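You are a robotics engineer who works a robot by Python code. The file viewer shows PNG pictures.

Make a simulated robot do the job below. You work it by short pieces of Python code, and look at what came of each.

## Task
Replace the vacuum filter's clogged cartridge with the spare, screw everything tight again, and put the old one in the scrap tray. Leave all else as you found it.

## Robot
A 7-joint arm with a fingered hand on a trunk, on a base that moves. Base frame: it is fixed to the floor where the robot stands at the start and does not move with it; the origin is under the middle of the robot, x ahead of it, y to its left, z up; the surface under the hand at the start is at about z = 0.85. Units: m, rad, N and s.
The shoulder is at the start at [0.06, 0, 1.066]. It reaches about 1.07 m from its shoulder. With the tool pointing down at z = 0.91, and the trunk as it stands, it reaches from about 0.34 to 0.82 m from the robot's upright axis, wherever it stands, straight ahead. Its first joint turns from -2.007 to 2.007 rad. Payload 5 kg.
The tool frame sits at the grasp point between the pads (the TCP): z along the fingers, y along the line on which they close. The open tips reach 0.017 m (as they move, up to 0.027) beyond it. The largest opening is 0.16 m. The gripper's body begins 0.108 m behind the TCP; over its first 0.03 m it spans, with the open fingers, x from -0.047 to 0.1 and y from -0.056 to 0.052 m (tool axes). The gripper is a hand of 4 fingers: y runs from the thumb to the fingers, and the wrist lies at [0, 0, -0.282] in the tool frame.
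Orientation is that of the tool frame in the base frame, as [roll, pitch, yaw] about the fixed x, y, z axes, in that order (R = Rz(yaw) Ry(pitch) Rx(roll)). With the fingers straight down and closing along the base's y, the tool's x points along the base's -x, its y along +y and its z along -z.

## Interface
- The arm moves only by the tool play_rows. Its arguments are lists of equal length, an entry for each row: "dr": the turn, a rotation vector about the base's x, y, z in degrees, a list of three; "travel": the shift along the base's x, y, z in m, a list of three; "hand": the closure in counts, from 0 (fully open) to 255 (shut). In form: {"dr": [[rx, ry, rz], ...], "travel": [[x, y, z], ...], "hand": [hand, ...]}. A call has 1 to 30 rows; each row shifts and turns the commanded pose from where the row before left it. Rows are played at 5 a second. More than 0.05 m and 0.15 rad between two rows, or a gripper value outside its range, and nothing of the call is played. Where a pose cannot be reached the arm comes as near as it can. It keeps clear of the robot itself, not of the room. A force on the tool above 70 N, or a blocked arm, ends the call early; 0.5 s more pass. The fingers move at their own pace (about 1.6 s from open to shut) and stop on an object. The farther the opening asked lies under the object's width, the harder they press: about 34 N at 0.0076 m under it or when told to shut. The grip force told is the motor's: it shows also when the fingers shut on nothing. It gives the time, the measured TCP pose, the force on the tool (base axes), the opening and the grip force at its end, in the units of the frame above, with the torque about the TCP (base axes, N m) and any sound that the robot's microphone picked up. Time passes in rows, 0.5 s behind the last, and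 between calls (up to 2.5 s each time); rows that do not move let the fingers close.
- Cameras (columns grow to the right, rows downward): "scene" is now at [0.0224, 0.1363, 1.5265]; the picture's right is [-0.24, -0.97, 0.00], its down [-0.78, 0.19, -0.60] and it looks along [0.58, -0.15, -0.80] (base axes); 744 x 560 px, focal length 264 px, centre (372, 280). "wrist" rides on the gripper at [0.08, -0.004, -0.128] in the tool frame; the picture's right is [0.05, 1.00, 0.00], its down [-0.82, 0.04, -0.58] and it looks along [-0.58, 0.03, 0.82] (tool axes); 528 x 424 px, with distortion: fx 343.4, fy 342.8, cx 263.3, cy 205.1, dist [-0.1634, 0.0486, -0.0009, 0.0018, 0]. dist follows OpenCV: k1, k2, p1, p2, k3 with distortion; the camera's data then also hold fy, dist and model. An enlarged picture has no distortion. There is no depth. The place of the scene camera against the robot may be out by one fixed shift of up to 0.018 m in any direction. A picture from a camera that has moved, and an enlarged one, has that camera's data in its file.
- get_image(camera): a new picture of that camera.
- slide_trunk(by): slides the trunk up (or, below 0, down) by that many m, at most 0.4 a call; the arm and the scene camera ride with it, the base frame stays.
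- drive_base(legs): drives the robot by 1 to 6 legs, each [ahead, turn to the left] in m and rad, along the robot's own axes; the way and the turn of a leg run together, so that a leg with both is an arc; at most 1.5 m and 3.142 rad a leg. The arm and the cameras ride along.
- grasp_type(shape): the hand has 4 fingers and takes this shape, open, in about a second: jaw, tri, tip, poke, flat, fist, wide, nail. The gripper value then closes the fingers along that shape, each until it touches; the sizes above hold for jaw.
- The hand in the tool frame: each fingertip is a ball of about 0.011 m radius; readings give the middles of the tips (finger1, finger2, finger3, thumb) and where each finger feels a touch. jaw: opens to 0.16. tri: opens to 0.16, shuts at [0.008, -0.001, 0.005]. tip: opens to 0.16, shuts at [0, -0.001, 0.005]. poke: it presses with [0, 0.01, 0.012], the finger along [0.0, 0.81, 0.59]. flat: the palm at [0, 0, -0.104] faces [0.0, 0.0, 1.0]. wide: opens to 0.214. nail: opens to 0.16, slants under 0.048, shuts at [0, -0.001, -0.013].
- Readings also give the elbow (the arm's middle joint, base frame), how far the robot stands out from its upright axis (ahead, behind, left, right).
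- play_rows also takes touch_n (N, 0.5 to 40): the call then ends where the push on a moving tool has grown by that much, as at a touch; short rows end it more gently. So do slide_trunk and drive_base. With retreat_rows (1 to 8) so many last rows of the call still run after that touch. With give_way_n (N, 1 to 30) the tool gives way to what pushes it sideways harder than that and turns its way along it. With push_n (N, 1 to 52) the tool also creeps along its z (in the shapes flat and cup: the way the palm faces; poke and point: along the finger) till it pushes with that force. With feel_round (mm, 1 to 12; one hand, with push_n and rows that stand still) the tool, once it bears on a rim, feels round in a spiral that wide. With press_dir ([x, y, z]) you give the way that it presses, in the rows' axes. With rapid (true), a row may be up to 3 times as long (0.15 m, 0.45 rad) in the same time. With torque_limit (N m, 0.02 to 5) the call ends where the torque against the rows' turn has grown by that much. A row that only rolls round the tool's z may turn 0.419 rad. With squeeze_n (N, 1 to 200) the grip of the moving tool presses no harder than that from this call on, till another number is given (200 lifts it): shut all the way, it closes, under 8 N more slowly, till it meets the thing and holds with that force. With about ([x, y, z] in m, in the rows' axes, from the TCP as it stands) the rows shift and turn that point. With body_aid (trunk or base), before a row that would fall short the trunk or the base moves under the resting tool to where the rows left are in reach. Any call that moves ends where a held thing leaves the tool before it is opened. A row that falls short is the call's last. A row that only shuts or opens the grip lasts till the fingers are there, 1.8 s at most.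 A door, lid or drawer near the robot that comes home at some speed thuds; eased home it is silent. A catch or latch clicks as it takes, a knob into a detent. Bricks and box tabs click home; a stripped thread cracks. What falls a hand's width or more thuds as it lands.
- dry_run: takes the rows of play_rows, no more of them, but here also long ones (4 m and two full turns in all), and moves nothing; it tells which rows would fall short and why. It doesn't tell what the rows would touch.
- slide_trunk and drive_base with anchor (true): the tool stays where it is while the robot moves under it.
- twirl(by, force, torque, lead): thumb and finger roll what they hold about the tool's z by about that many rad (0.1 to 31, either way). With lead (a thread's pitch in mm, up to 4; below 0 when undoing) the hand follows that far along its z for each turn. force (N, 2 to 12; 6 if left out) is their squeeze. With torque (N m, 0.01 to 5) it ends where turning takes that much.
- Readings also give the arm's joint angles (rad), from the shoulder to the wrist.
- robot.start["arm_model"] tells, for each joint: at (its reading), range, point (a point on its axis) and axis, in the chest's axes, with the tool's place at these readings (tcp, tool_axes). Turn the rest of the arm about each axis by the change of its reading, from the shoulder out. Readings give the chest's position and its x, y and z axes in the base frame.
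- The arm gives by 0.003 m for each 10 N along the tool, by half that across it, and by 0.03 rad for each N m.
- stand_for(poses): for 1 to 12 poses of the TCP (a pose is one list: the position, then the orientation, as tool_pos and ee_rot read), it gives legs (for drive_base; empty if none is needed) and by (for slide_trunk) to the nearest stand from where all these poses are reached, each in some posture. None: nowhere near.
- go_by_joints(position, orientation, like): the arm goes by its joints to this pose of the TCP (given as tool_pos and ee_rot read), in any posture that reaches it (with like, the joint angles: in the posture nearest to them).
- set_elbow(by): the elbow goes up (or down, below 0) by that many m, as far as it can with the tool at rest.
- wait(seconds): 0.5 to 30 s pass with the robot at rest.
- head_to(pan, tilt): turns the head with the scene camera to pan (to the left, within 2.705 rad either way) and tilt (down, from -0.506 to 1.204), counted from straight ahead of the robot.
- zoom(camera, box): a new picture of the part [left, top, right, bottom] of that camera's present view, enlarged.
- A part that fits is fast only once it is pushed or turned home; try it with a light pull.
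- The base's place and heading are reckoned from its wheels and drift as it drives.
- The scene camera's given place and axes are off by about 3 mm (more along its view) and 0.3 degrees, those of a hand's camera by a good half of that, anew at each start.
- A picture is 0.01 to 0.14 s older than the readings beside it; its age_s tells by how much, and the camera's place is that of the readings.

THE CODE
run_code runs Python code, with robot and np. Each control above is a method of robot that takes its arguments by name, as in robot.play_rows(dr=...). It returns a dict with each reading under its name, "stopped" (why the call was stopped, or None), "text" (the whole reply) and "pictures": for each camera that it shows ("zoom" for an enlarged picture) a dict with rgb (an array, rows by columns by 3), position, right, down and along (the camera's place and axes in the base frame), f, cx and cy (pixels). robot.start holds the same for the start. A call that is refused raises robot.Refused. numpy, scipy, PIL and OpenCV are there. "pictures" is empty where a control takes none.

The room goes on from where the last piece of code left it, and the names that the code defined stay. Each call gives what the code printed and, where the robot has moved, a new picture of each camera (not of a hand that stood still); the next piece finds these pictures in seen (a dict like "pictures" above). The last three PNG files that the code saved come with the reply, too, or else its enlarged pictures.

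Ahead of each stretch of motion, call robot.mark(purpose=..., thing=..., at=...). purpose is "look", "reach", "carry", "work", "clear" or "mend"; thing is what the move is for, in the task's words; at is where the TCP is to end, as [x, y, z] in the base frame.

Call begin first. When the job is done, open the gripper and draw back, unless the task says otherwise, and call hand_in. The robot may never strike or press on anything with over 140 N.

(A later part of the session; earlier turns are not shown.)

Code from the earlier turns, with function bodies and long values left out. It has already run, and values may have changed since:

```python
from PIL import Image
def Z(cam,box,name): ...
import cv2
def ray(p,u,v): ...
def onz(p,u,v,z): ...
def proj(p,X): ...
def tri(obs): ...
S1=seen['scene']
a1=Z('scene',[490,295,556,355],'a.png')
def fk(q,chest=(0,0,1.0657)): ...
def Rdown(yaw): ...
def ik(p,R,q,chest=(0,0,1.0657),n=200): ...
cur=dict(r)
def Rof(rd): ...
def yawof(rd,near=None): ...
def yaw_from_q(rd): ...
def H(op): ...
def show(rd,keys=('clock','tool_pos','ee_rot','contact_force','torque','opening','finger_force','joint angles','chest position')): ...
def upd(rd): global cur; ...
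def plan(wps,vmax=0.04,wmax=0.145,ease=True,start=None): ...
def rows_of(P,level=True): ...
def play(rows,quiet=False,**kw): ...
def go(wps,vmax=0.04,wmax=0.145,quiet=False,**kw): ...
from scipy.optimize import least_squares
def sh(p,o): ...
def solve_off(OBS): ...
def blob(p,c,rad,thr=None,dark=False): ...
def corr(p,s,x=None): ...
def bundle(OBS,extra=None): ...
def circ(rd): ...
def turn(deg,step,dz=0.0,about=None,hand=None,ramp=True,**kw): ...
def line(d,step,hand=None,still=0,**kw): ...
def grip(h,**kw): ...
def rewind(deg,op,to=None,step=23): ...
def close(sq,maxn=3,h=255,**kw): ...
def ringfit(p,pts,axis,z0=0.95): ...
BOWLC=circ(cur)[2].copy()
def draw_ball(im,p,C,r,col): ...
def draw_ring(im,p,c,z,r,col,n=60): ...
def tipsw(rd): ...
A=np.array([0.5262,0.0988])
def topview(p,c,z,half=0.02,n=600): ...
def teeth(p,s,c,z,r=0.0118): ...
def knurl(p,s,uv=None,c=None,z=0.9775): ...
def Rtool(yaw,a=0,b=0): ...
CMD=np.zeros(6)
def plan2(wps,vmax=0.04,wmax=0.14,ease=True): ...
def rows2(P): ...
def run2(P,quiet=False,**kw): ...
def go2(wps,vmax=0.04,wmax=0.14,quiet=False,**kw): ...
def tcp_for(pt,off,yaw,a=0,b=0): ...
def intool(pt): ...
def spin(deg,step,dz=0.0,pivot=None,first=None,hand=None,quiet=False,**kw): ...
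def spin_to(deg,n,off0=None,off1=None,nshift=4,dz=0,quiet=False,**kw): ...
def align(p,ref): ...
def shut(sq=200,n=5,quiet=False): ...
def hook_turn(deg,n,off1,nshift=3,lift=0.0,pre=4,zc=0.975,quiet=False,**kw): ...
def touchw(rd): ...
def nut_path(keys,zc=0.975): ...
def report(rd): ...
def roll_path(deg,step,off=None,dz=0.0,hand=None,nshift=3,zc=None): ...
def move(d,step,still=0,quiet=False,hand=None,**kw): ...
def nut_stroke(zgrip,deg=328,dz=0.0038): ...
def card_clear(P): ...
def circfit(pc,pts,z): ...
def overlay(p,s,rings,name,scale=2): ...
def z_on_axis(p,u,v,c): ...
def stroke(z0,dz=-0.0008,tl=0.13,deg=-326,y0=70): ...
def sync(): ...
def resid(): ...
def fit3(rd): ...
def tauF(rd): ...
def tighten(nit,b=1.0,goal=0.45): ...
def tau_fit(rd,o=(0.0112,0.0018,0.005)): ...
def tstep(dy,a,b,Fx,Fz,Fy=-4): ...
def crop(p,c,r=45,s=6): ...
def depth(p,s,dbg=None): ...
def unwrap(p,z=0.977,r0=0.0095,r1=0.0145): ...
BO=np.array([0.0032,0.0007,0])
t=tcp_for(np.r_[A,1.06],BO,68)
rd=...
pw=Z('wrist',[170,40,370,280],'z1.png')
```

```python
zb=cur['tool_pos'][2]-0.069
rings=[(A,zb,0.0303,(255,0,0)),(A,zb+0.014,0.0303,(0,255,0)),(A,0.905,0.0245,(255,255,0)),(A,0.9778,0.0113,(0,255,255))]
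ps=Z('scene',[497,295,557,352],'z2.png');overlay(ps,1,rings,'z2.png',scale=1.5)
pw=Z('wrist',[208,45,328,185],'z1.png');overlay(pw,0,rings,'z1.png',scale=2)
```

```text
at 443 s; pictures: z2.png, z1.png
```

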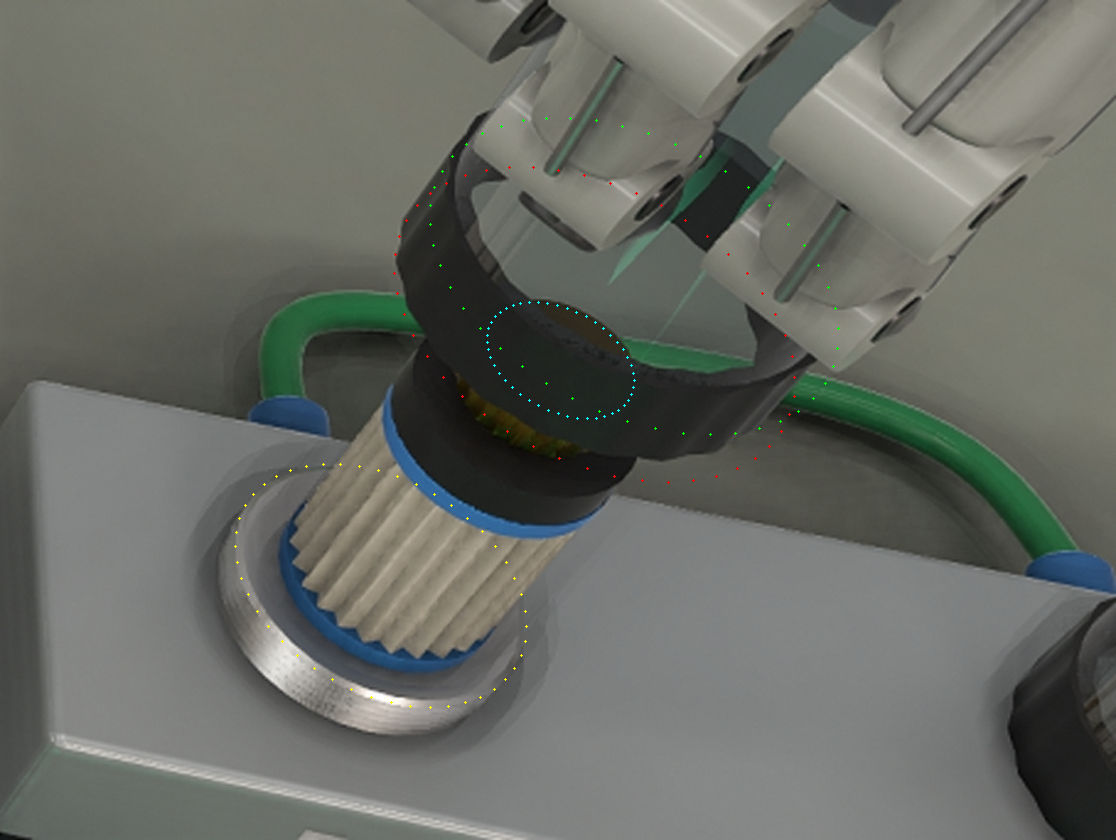

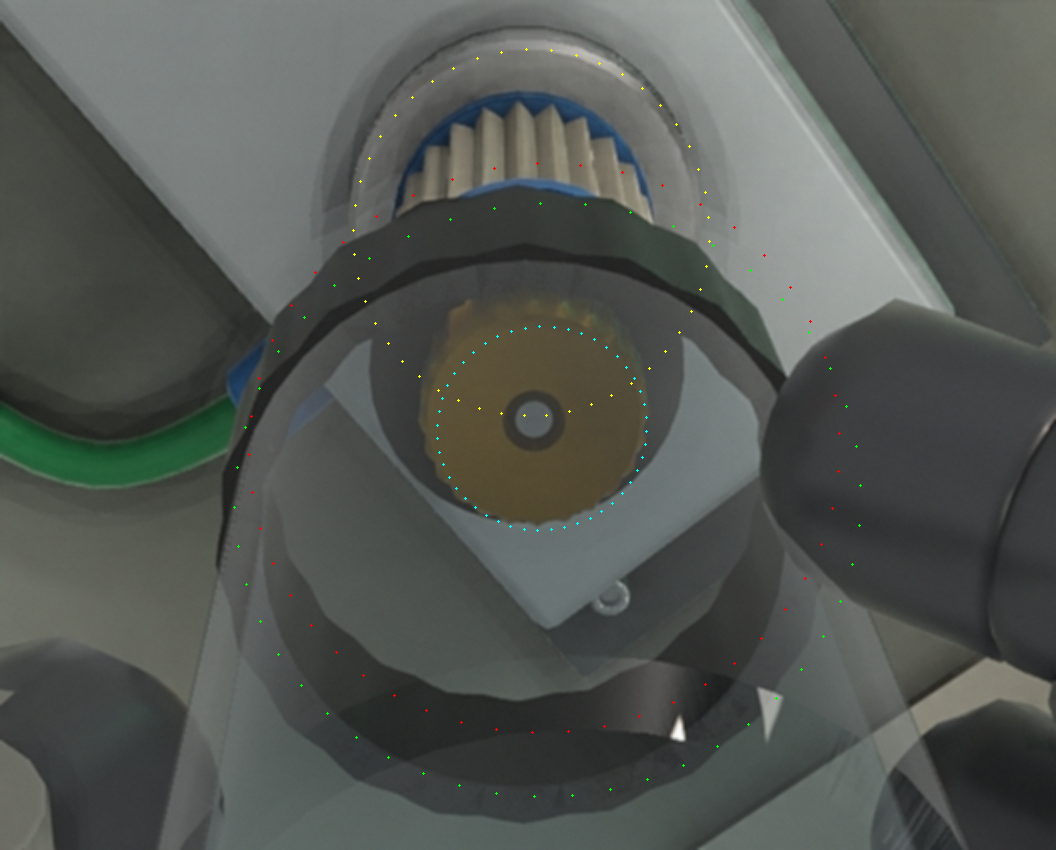

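```python
sp=np.array([(397,262),(408,308),(425,335),(470,385),(520,420),(580,447),(655,461),(710,452),(755,430)])/1.5-0.5
wp=np.array([(270,325),(310,283),(350,243),(425,200),(525,185),(625,200),(695,243),(740,290),(775,355)])/2-0.5
pcs=corr(ps,1);pcw=corr(pw,0)
# shift each camera so that the nut is where it is seen
dw=onz(pcw,534/2-0.5,419/2-0.5,0.977)[:2]-A;pcw['position']=pcw['position']-np.r_[dw,0];print(dw)
def res(v):
    X=[onz(pcs,u,w,v[2]) for u,w in sp]+[onz(pcw,u,w,v[2]) for u,w in wp]
    return (np.linalg.norm(np.array(X)[:,:2]-v[:2],axis=1)-v[3])*1000
s=least_squares(res,np.r_[A,zb,0.03],x_scale=0.001);print(s.x,s.x[:2]-A,zb,s.fun.round(2))
for z in (zb-0.001,zb,zb+0.002):
    print(z,circfit(pcs,sp,z)-np.r_[A,0],circfit(pcw,wp,z)-np.r_[A,0])
```

```text
[ 0.0005 -0.0013]
[0.5287 0.1001 0.9896 0.0292] [0.0025 0.0013] 0.9896 [ 0.09  0.28 -0.03 -0.08 -0.15 -0.07  0.06 -0.3   0.1   0.16 -0.5  -0.17  0.22  0.18  0.56  0.2  -0.06 -0.47]
0.9886 [0.0037 0.0012 0.0294] [0.0021 0.0006 0.0284]
0.9896 [0.0028 0.0014 0.0293] [0.002  0.0003 0.0283]
0.9916 [0.0009 0.0018 0.0292] [ 0.0018 -0.0005  0.028 ]
at 443 s; pictures: none, as the robot has not moved
```

```python
x,y=CMD[0]-0.0025,CMD[1]-0.001
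rd=go2([(x,y,1.04,68,0,0,255),(x,y,0.979,68,0,0,255)],vmax=0.012)
zb=cur['tool_pos'][2]-0.069
rings=[(A,zb,0.0293,(255,0,0)),(A,0.905,0.025,(255,255,0)),(A,0.893,0.025,(255,255,0)),(A,0.9778,0.0113,(0,255,255))]
ps=Z('scene',[492,310,548,355],'z2.png');overlay(ps,1,rings,'z2.png',scale=1.5)
pw=Z('wrist',[208,55,328,215],'z1.png');overlay(pw,0,rings,'z1.png',scale=2)
```

```text
stopped: None | yaw 67.8
clock: 444.7; tool_pos: [0.526, 0.1026, 0.9779]; ee_rot: [3.135, 0.0, -1.959]; contact_force: [0.0, -0.4, -1.3]; torque: [0.01, 0.01, -0.01]; opening: 0.041; finger_force: 25.3; joint angles: [0.098, 0.232, 0.349, 1.906, -0.417, 1.203, -2.793]; chest position: [-0.0002, -0.0004, 1.0657]
   touch: [[0.0257, 0.0188, 0.0059], [0.0005, 0.0294, 0.0056], [-0.0239, 0.013, 0.0052], [0.0025, -0.0268, 0.0038]] / joints allow a turn about the tool's z of: [5.934, -0.175]
   cmd [0.5255 0.1005 0.979 ] [68.  0.  0.] err [ 0.0005  0.0021 -0.0011]
at 445 s; pictures: scene, wrist, z2.png, z1.png
```

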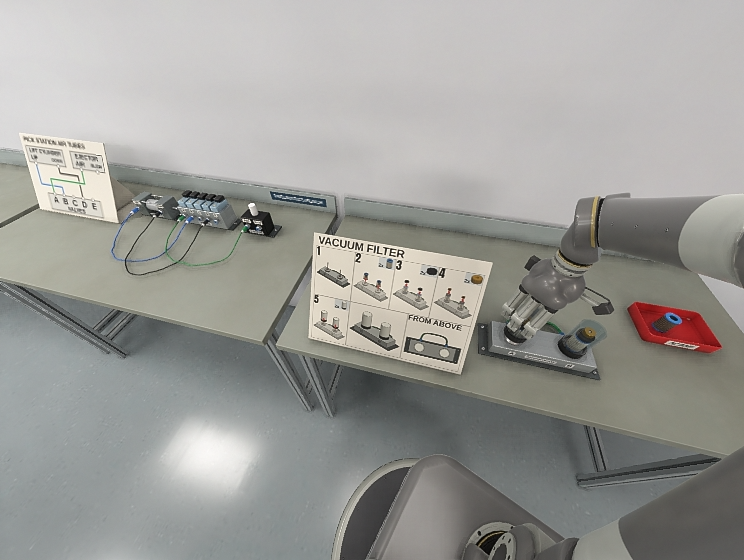

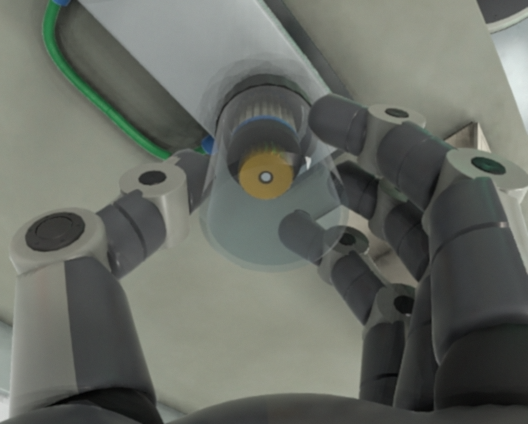

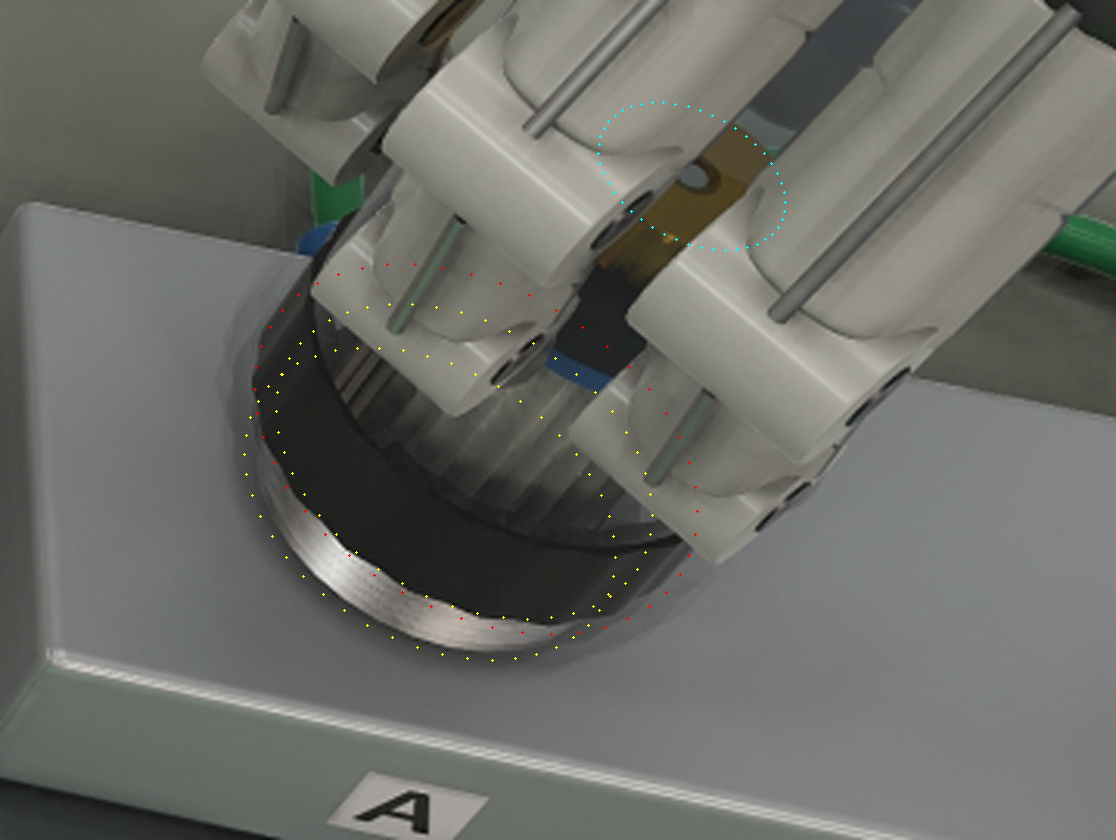

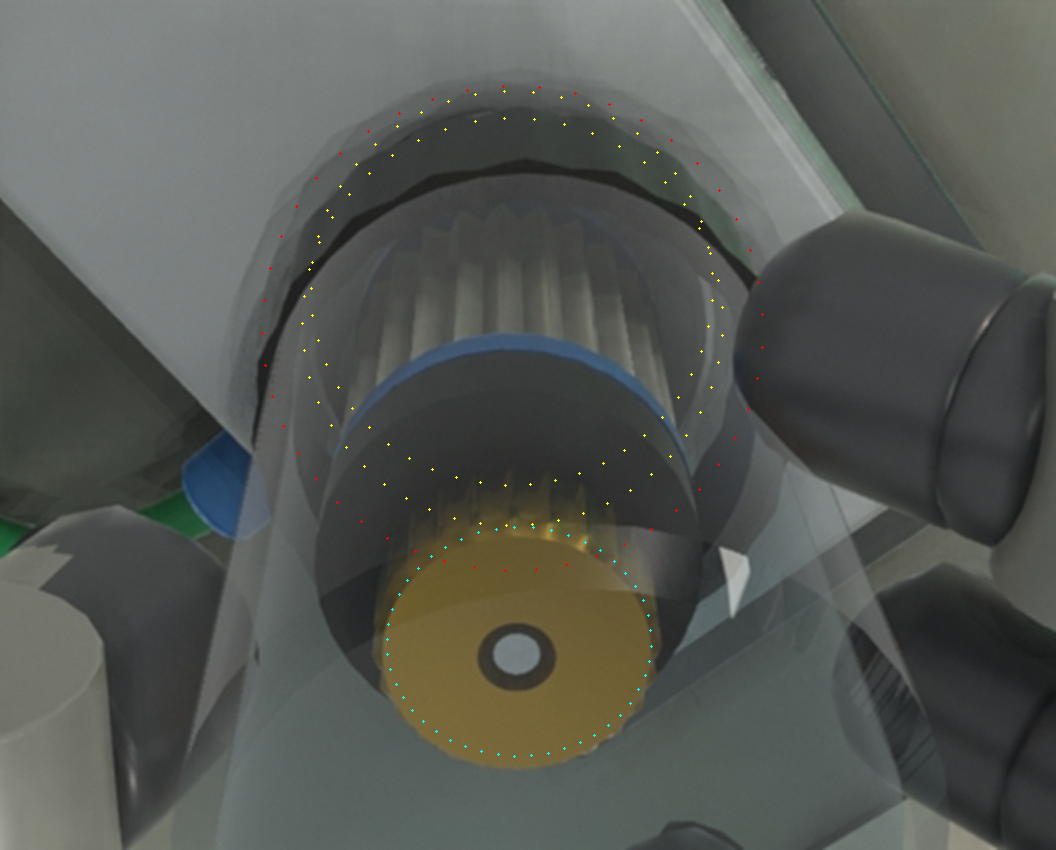

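```python
rd=move([0.0006,-0.0003,-0.016],0.002,touch_n=3);print(circ(rd))
zb=cur['tool_pos'][2]-0.069
ps=Z('scene',[492,310,548,355],'z2.png')
pw=Z('wrist',[208,55,328,215],'z1.png')
```

```text
stopped: stopped in row 9: the force on the tool changed by as much as was asked; the commanded pose now lies on the row's line, as far along as the tool got | yaw 67.9
clock: 446.9; tool_pos: [0.5267, 0.1005, 0.967]; ee_rot: [3.133, 0.0, -1.957]; contact_force: [1.0, -2.8, 1.0]; torque: [0.02, 0.09, 0.01]; opening: 0.0411; finger_force: 25.5; joint angles: [0.096, 0.251, 0.347, 1.916, -0.415, 1.171, -2.78]; chest position: [-0.0002, -0.0006, 1.0657]
   touch: [[0.0253, 0.0194, 0.006], [-0.0001, 0.0289, 0.0056], [-0.023, 0.0132, 0.0061], [0.0021, -0.0278, 0.0041]] / joints allow a turn about the tool's z of: [6.283, -0.349] / stopped in row 9: the force on the tool changed by as much as was asked; the commanded pose now lies on the row's line, as far along as the tool got
   cmd [0.526  0.1003 0.967 ] [68.  0.  0.] err [0.0007 0.0002 0.    ]
(array([ 0.0034, -0.0003,  0.0373]), array([-0.0011, -0.0033, -0.    ]), array([0.5256, 0.0972, 0.967 ]))
at 447 s; pictures: scene, wrist, z2.png, z1.png
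```

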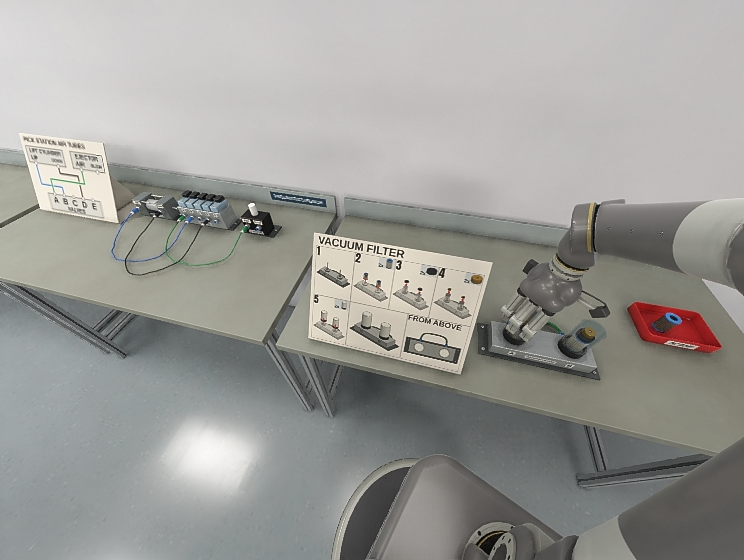

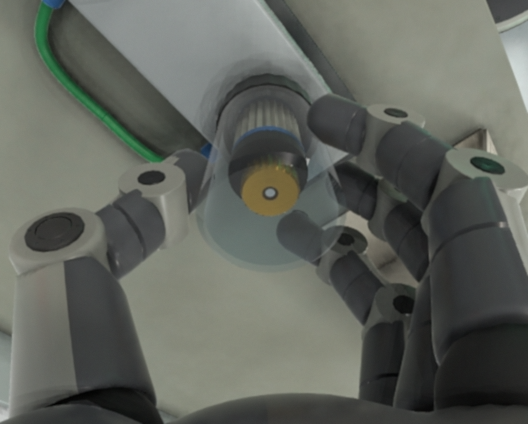

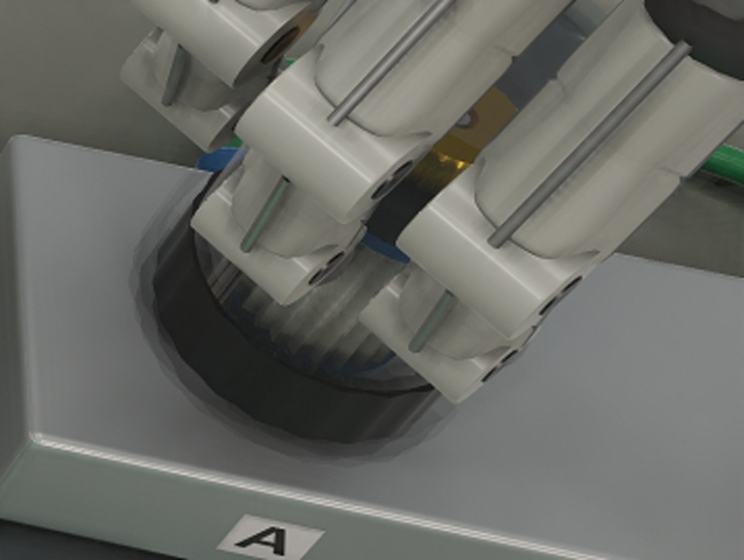

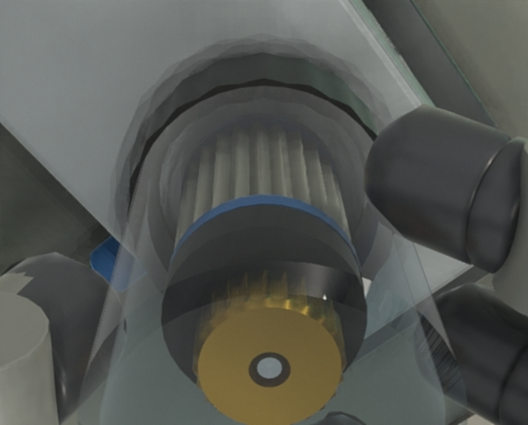

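```python
robot.mark(purpose='work',thing='bowl of filter A',at=[float(A[0]),float(A[1]),0.963])
rd=run2(roll_path(-324,20,off=[0.0022,0.0],dz=-0.0016,hand=255,nshift=6),torque_limit=0.3);report(rd);print(circ(rd))
ps=Z('scene',[492,310,548,355],'z2.png')
pw=Z('wrist',[208,55,328,215],'z1.png')
```

```text
stopped: None | yaw -256.3
clock: 450.9; tool_pos: [0.5255, 0.1015, 0.9641]; ee_rot: [3.133, 0.0, -1.332]; contact_force: [-2.4, -4.0, 1.0]; torque: [-0.04, 0.16, 0.04]; opening: 0.041; finger_force: 24.8; joint angles: [-0.545, 0.255, -0.377, 1.92, -0.209, 1.168, 2.704]; chest position: [-0.0007, -0.0007, 1.0656]
   touch: [[0.0247, 0.0185, 0.0062], [-0.0001, 0.0298, 0.0055], [-0.0232, 0.0136, 0.0063], [0.0014, -0.0273, 0.0037]] / joints allow a turn about the tool's z of: [0.349, -5.934]
   cmd [0.5257 0.1009 0.9654] [-256.    0.    0.] err [-0.0002  0.0006 -0.0013]
   tau about rod 0.049 F tool [ 3.3188  3.2865 -0.9718] rod in tool [ 0.0028  0.0001 -0.0109] [[0.0307, 0.0255, 0.0059], [0.0, 0.038, 0.0059], [-0.0302, 0.0163, 0.0059], [-0.0006, -0.0372, 0.0037]]
   tip z [0.9584 0.9585 0.9583 0.9601] touch z [0.9581, 0.9589, 0.9579, 0.9602]
(array([0.0034, 0.0002, 0.0375]), array([ 0.0006, -0.0033,  0.    ]), array([0.5261, 0.0982, 0.9641]))
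at 451 s; pictures: scene, wrist, z2.png, z1.png
```

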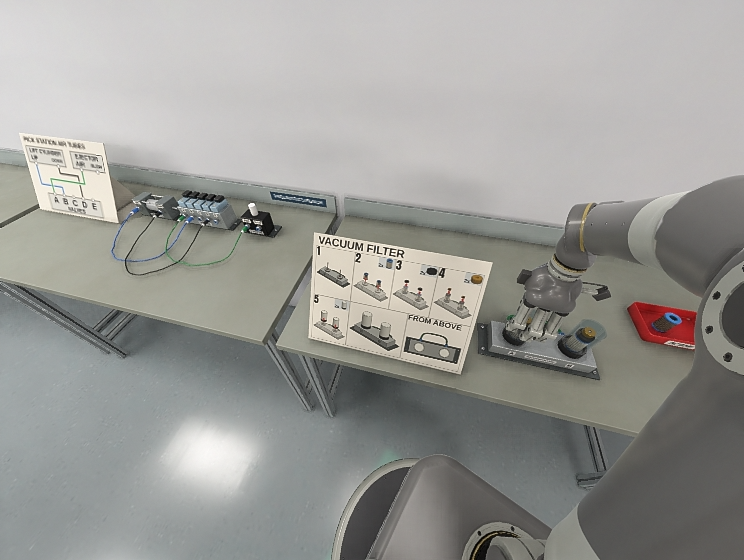

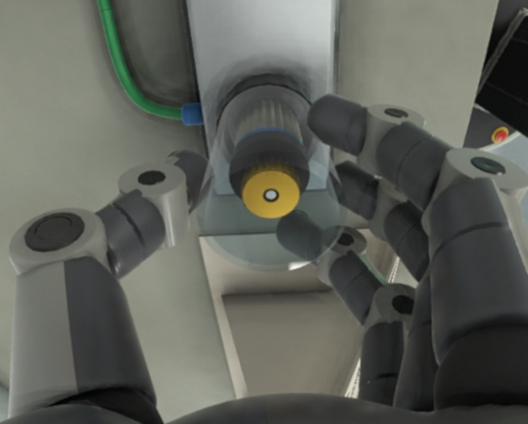

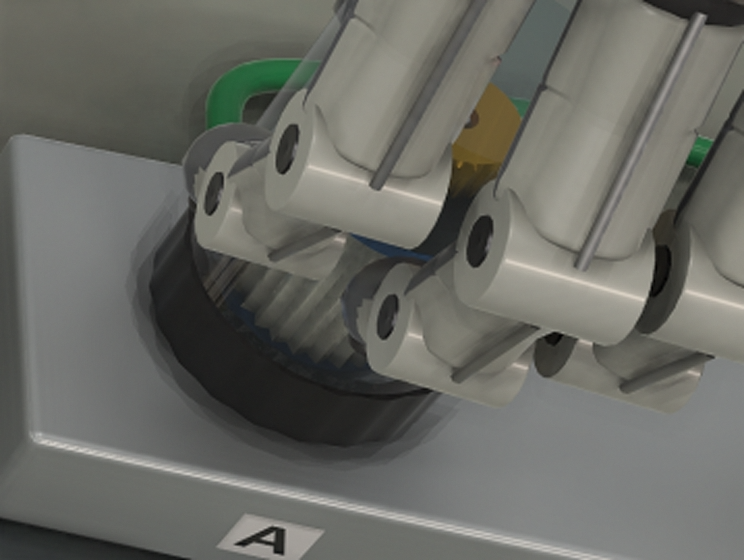

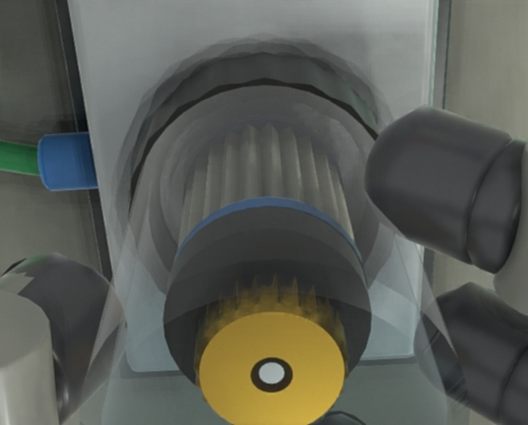

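```python
def bstroke(deg=-326,step=20,tl=0.3,sq=25,dz=-0.0014,y0=70):
    grip(H(0.072),quiet=True)
    rd=run2(roll_path(y0-np.degrees(CMD[3]),22.5,off=[0.001,0],hand=H(0.072)),quiet=True)
    if rd['stopped']: show(rd);return rd
    rd=shut(sq,n=4,quiet=True);s=circ(rd)[0];print(s,rd['finger_force'],rd['contact_force'])
    rd=run2(roll_path(deg,step,off=[float(np.clip(s[0],-0.002,0.003)),float(np.clip(s[1],-0.002,0.002))],dz=dz,hand=255),torque_limit=tl);report(rd)
    return rd
for k in range(2):
    rd=bstroke()
    ps=Z('scene',[492,310,548,355],f'z{k}.png')
    if rd['stopped']:break
```

```text
[ 0.0025 -0.0005  0.0368] 24.6 [2.4, -0.2, 0.6]
stopped: None | yaw -256.7
clock: 463.2; tool_pos: [0.5262, 0.1021, 0.9624]; ee_rot: [3.136, -0.004, -1.339]; contact_force: [-1.6, -3.5, 0.0]; torque: [-0.12, 0.14, 0.05]; opening: 0.0397; finger_force: 24.2; joint angles: [-0.529, 0.255, -0.356, 1.927, -0.215, 1.154, 2.724]; chest position: [-0.0004, -0.0007, 1.0657]
   touch: [[0.0242, 0.0191, 0.0076], [0.0025, 0.0303, 0.0065], [-0.0217, 0.0145, 0.0065], [0.0013, -0.0266, 0.0042]] / joints allow a turn about the tool's z of: [0.349, -5.934]
   cmd [0.5251 0.1011 0.964 ] [-256.    0.    0.] err [ 0.0011  0.001  -0.0016]
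   tau about rod 0.055 F tool [3.0388 2.3611 0.0254] rod in tool [ 0.0033  0.0008 -0.0126] [[0.0296, 0.0258, 0.0062], [0.0001, 0.0376, 0.0061], [-0.0302, 0.016, 0.0065], [0.0004, -0.0358, 0.0036]]
   tip z [0.9565 0.9565 0.9559 0.9586] touch z [0.955, 0.9561, 0.9559, 0.9581]
[ 0.0053 -0.0002  0.0365] 25.4 [-1.1, 2.5, 0.4]
stopped: None | yaw -257.0
clock: 475.6; tool_pos: [0.5247, 0.1026, 0.9603]; ee_rot: [3.132, 0.0, -1.344]; contact_force: [-4.6, -1.7, 1.7]; torque: [0.03, 0.14, 0.05]; opening: 0.0378; finger_force: 24.9; joint angles: [-0.518, 0.258, -0.346, 1.925, -0.211, 1.154, 2.726]; chest position: [-0.0006, -0.0005, 1.0657]
   touch: [[0.0248, 0.0202, 0.0069], [0.0018, 0.0293, 0.006], [-0.0235, 0.0065, 0.007], [0.0034, -0.0275, 0.0041]] / joints allow a turn about the tool's z of: [0.349, -5.934]
   cmd [0.5253 0.1017 0.9626] [-256.    0.    0.] err [-0.0006  0.0009 -0.0023]
   tau about rod 0.07 F tool [ 0.6221  4.8805 -1.6533] rod in tool [ 0.004  -0.0005 -0.0147] [[0.03, 0.0268, 0.007], [-0.0005, 0.0368, 0.0059], [-0.0305, 0.0089, 0.0073], [-0.0003, -0.0365, 0.0037]]
   tip z [0.9536 0.9548 0.9531 0.9563] touch z [0.9536, 0.9546, 0.9534, 0.9559]
at 476 s; pictures: scene, wrist, z0.png, z1.png
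```

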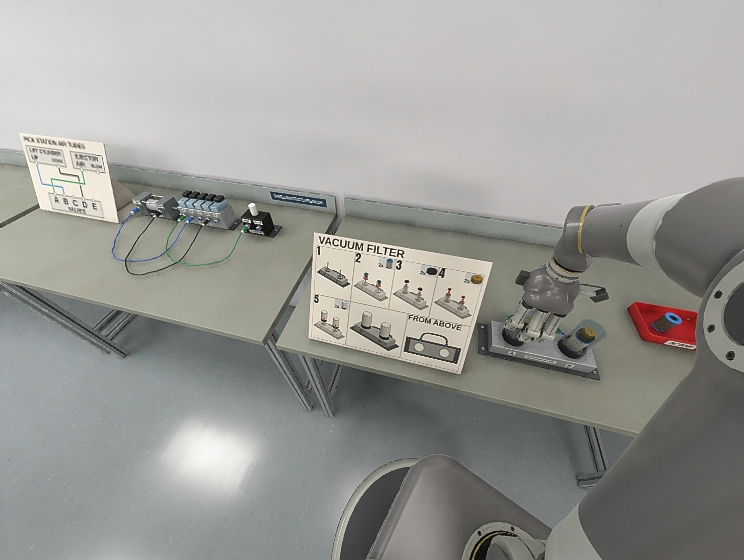

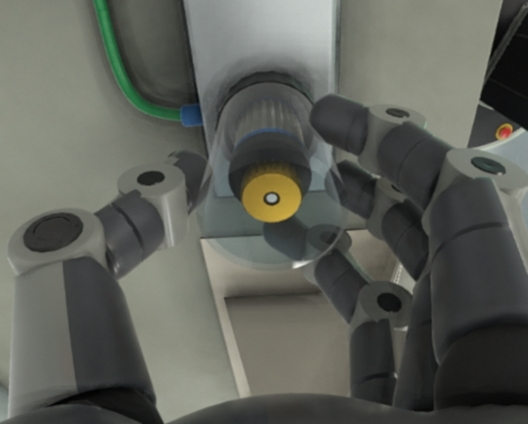

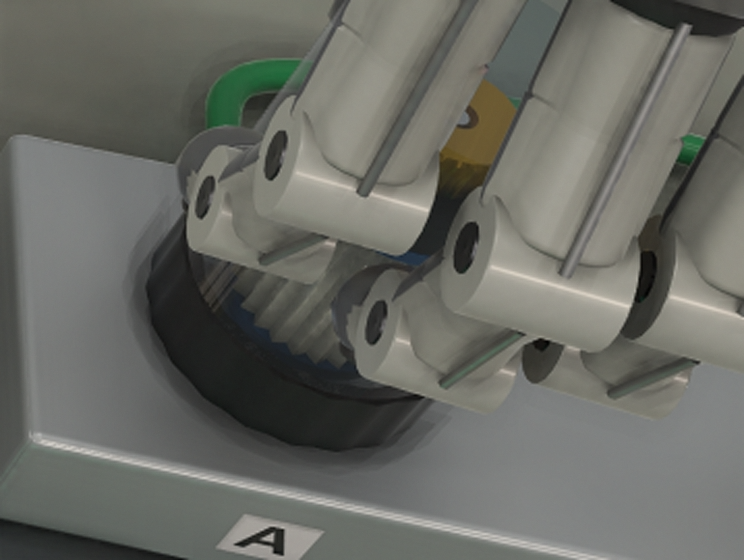

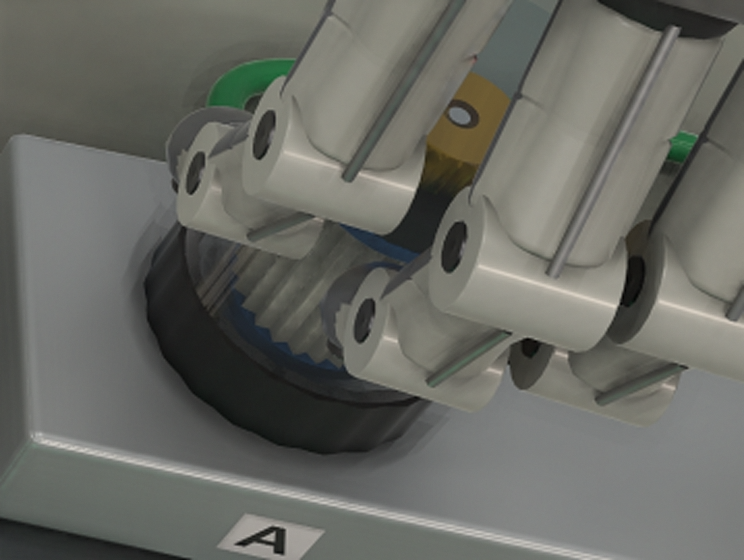

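```python
grip(H(0.072),quiet=True)
rd=run2(roll_path(70-np.degrees(CMD[3]),22.5,off=[-0.0015,0],hand=H(0.072)),quiet=True)
rd=shut(200,n=4,quiet=True);s=circ(rd)[0];print(s,rd['finger_force'],rd['contact_force'])
rd=run2(roll_path(-300,10,off=[float(np.clip(s[0]-0.001,-0.002,0.003)),float(np.clip(s[1],-0.002,0.002))],dz=-0.001,hand=255),torque_limit=0.3);report(rd);print(circ(rd))
ps=Z('scene',[492,310,548,355],'z2.png')
pw=Z('wrist',[208,55,328,215],'z1.png')
```

```text
[ 0.0028 -0.0012  0.0366] 33.5 [0.1, 3.0, 0.2]
stopped: stopped in row 12: the torque grew by the amount asked; the commanded pose is now the measured one | yaw -31.0
clock: 487.4; tool_pos: [0.5286, 0.097, 0.9596]; ee_rot: [3.139, -0.005, 2.601]; contact_force: [-0.2, -4.5, 0.7]; torque: [0.01, 0.03, -0.31]; opening: 0.0382; finger_force: 33.9; joint angles: [-0.038, 0.25, 0.183, 1.927, -0.36, 1.141, -1.093]; chest position: [-0.0003, -0.0007, 1.0657]
   touch: [[0.0249, 0.0177, 0.0057], [0.0024, 0.0275, 0.0059], [-0.023, 0.008, 0.0068], [0.0017, -0.0298, 0.0035]] / joints allow a turn about the tool's z of: [6.109, -2.443] / stopped in row 12: the torque grew by the amount asked; the commanded pose is now the measured one
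   cmd [0.5283 0.0989 0.9622] [-30.9687   0.       0.    ] err [ 0.0003 -0.0019 -0.0026]
   tau about rod -0.321 F tool [-2.1409 -3.9594 -0.721 ] rod in tool [ 0.0031  0.0003 -0.0154] [[0.0299, 0.0221, 0.0061], [0.0007, 0.0348, 0.0058], [-0.0304, 0.0109, 0.0072], [-0.0009, -0.0394, 0.0043]]
   tip z [0.9537 0.9539 0.9523 0.9552] touch z [0.9541, 0.9538, 0.9527, 0.956]
(array([ 0.0033, -0.0026,  0.0368]), array([-0.0042, -0.0005,  0.    ]), array([0.5244, 0.0965, 0.9596]))
at 487 s; pictures: scene, wrist, z2.png, z1.png
```

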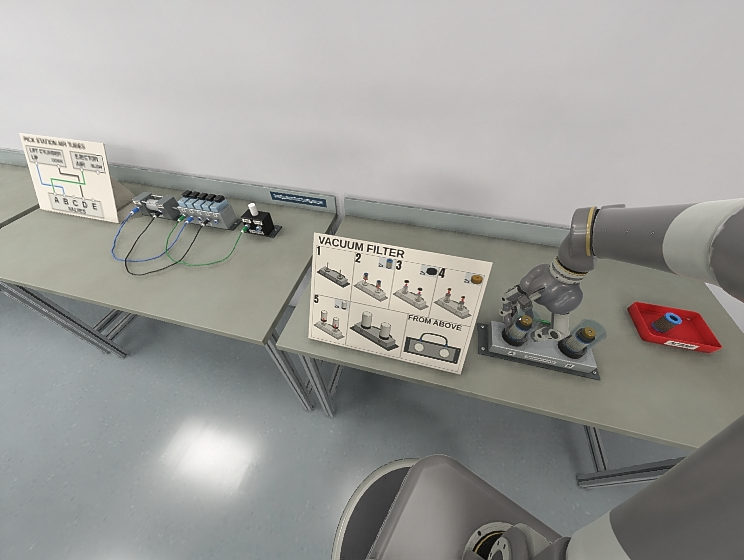

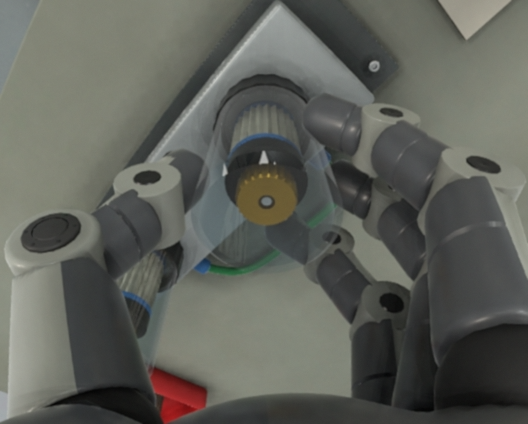

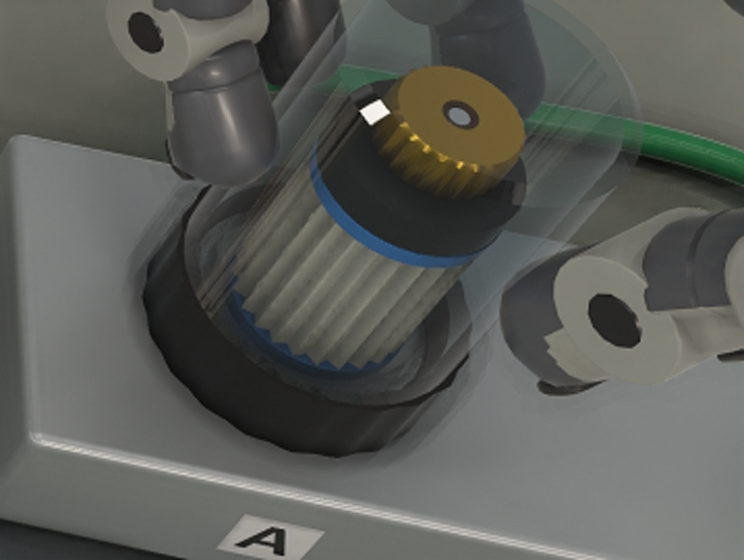

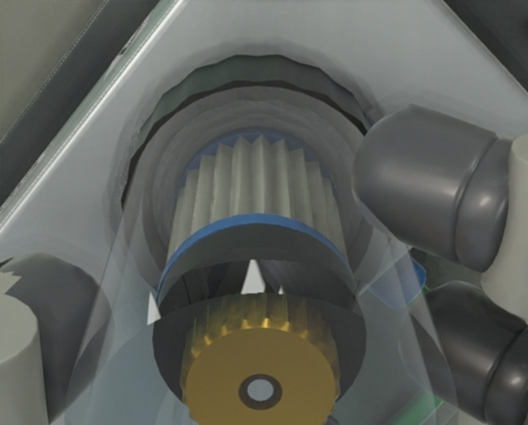

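```python
sync();pwB=[pw]
def bstep(dy):
    o=Rtool(*CMD[3:]).T@(np.r_[A,0.955]-CMD[:3])
    P=nut_path([(3,-dy,np.degrees(CMD[4]),np.degrees(CMD[5]),o[0],o[1],CMD[2])],zc=0.955)
    rd=run2(P);print('   tau',tauF(rd),circ(rd)[0],rd['fingertips']);return rd
rd=bstep(9)
pw=Z('wrist',[208,55,328,215],'z0.png');pwB.append(pw)
if tauF(rd)[0]<0.6 and not rd['stopped']:
    rd=bstep(8)
    pw=Z('wrist',[208,55,328,215],'z1.png');pwB.append(pw)
ps=Z('scene',[492,310,548,355],'z2.png')
```

```text
stopped: None | yaw -37.7
clock: 488.4; tool_pos: [0.5278, 0.0965, 0.9602]; ee_rot: [3.141, -0.003, 2.483]; contact_force: [-2.3, -4.7, 0.1]; torque: [0.11, -0.13, 1.03]; opening: 0.0385; finger_force: 34.1; joint angles: [-0.051, 0.246, 0.168, 1.929, -0.354, 1.138, -0.979]; chest position: [-0.0004, -0.0007, 1.0656]
   touch: [[0.0248, 0.0163, 0.0058], [0.0016, 0.0272, 0.0059], [-0.0232, 0.0086, 0.0077], [0.0002, -0.0292, 0.0033]] / joints allow a turn about the tool's z of: [4.189, -2.094]
   cmd [0.5283 0.0966 0.9596] [-39.9744  -0.1485   0.2865] err [-0.0005 -0.0001  0.0006]
   tau (np.float64(1.0171899999999998), array([-1.0572, -5.1246, -0.1062])) [ 0.0034 -0.0018  0.0364] [[0.0303, 0.0225, 0.0057], [0.0007, 0.0348, 0.0058], [-0.0302, 0.0117, 0.0072], [-0.0007, -0.038, 0.0042]]
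at 488 s; pictures: scene, wrist, z0.png, z2.png
```

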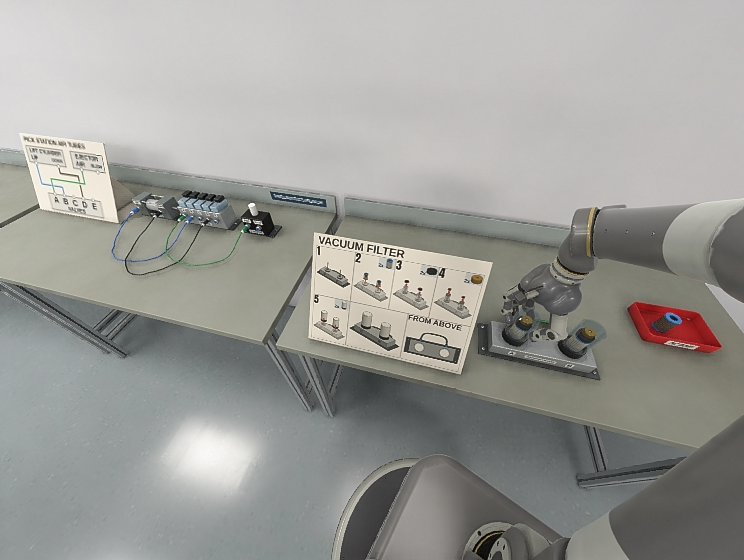

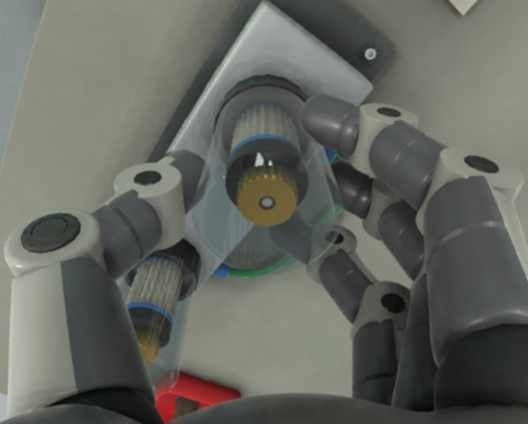

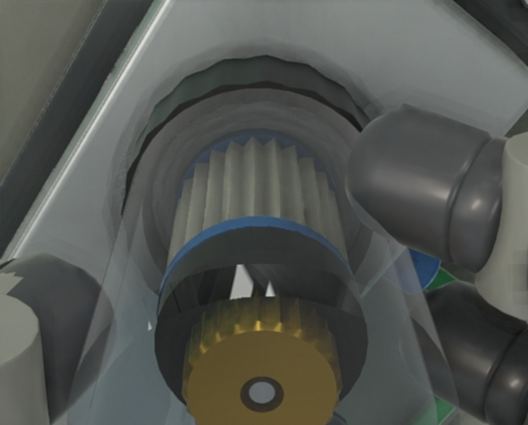

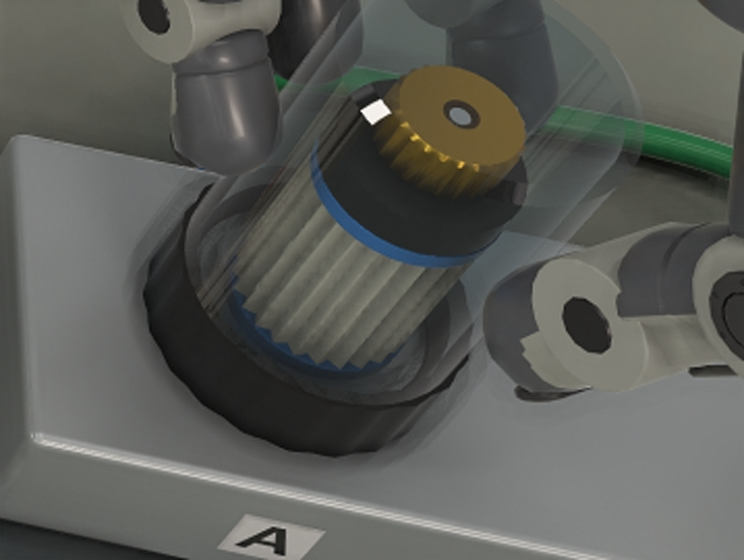

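```python
robot.mark(purpose='clear',thing='bowl of filter A',at=[0.53,0.05,1.14])
rd=grip(H(0.08))
rd=go2([(CMD[0],CMD[1],1.02,-38,0,0,H(0.088)),(0.529,0.085,1.08,-33,0,0,H(0.12)),(0.53,0.05,1.14,-20,0,0,0)],vmax=0.035)
print(list(robot.start.keys()))
pA=Z('scene',[490,295,556,355],'z0.png')
Image.fromarray(np.hstack([a1['rgb'],pA['rgb']])).save('z0.png')
pO=Z('scene',[470,270,730,400],'z1.png')
pW=Z('wrist',[150,0,380,184],'z2.png')
```

```text
stopped: None | yaw -37.7
clock: 490.3; tool_pos: [0.5279, 0.0966, 0.9601]; ee_rot: [3.141, -0.005, 2.483]; contact_force: [-0.4, 0.2, 0.2]; torque: [0.03, 0.0, 0.0]; opening: 0.081; finger_force: 0.1; joint angles: [-0.051, 0.248, 0.168, 1.929, -0.354, 1.14, -0.981]; chest position: [-0.0003, -0.0004, 1.0657]
   mean force: [-0.14, -0.54, 0.28] / joints allow a turn about the tool's z of: [4.189, -2.094]
stopped: None | yaw -19.6
clock: 492.4; tool_pos: [0.5285, 0.0488, 1.1398]; ee_rot: [-3.14, 0.002, 2.799]; contact_force: [-0.3, 0.2, 0.3]; torque: [0.06, 0.01, -0.01]; opening: 0.1582; finger_force: 0.0; joint angles: [0.03, 0.098, 0.145, 1.637, -0.529, 1.686, -1.621]; chest position: [-0.0004, -0.0004, 1.0657]
   joints allow a turn about the tool's z of: [4.538, -1.396]
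   cmd [0.53 0.05 1.14] [-20.   0.   0.] err [-0.0015 -0.0012 -0.0002]
['stopped', 'text', 'clock', 'tool_pos', 'ee_rot', 'contact_force', 'torque', 'opening', 'finger_force', 'shape', 'fingertips', 'joint angles', 'elbow', 'trunk travel left (down, up)', 'robot x, y, heading', 'stands out', 'chest position', 'chest axes', 'head pan, tilt', 'pictures', 'arm_model']
at 492 s; pictures: scene, wrist, z0.png, z1.png, z2.png
```

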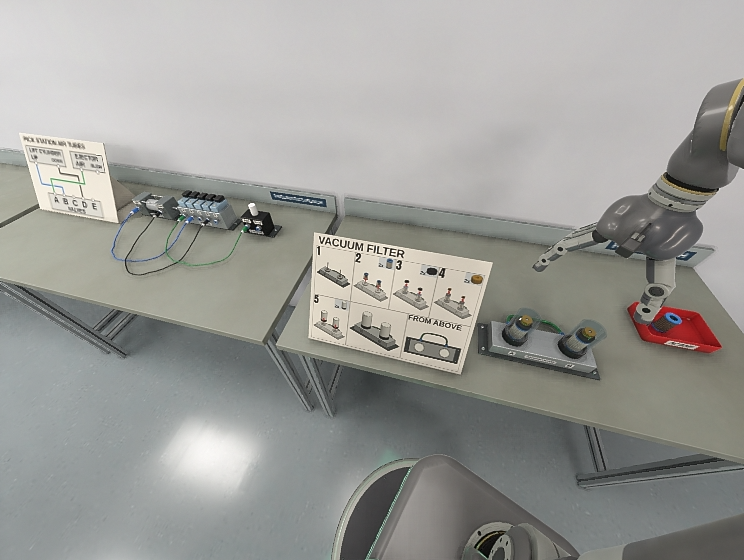

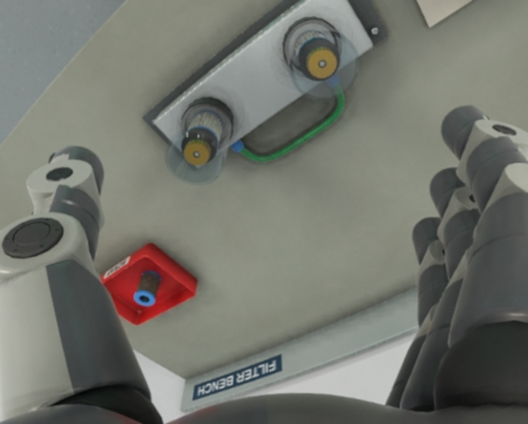

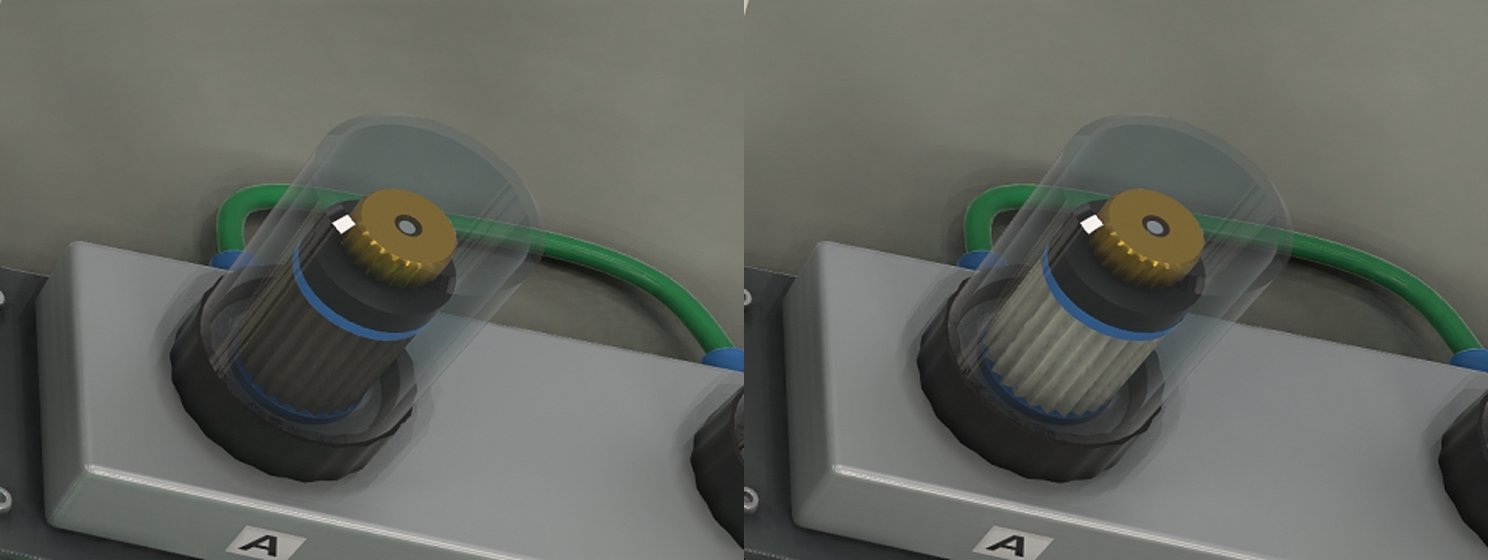

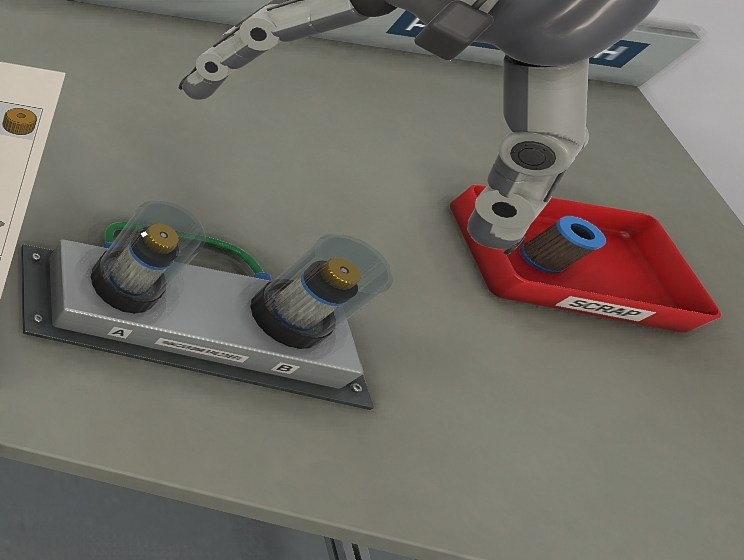

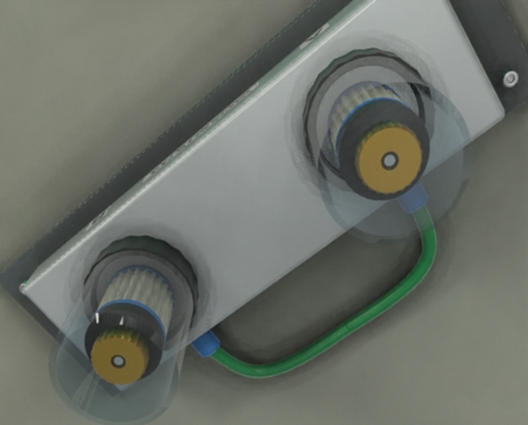

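```python
def shift(a,b,box):
    g=lambda q:cv2.cvtColor(q['rgb'],cv2.COLOR_RGB2GRAY).astype(np.float32)
    m=np.zeros((560,744),np.uint8);m[box[1]:box[3],box[0]:box[2]]=255
    M=np.eye(2,3,dtype=np.float32);cv2.findTransformECC(g(a),g(b),M,cv2.MOTION_TRANSLATION,(3,200,1e-7),m,5);return M[:,2]
for n,b in dict(block=(30,230,130,500),label=(200,490,330,555),ring=(160,400,300,490),top=(330,105,500,175),nut=(370,185,465,260)).items():
    print(n,shift(a1,pA,b))
now=robot.get_image(camera='scene')['pictures']['scene']
Image.fromarray(np.vstack([S1['rgb'][120:420],now['rgb'][120:420]])).resize((1116,900),Image.LANCZOS).save('z1.png')
```

```text
block [3.1018 0.087 ]
label [3.1364 0.3115]
ring [4.0433 0.7181]
top [4.4265 0.1535]
nut [3.5665 0.4264]
at 492 s; pictures: z1.png
```

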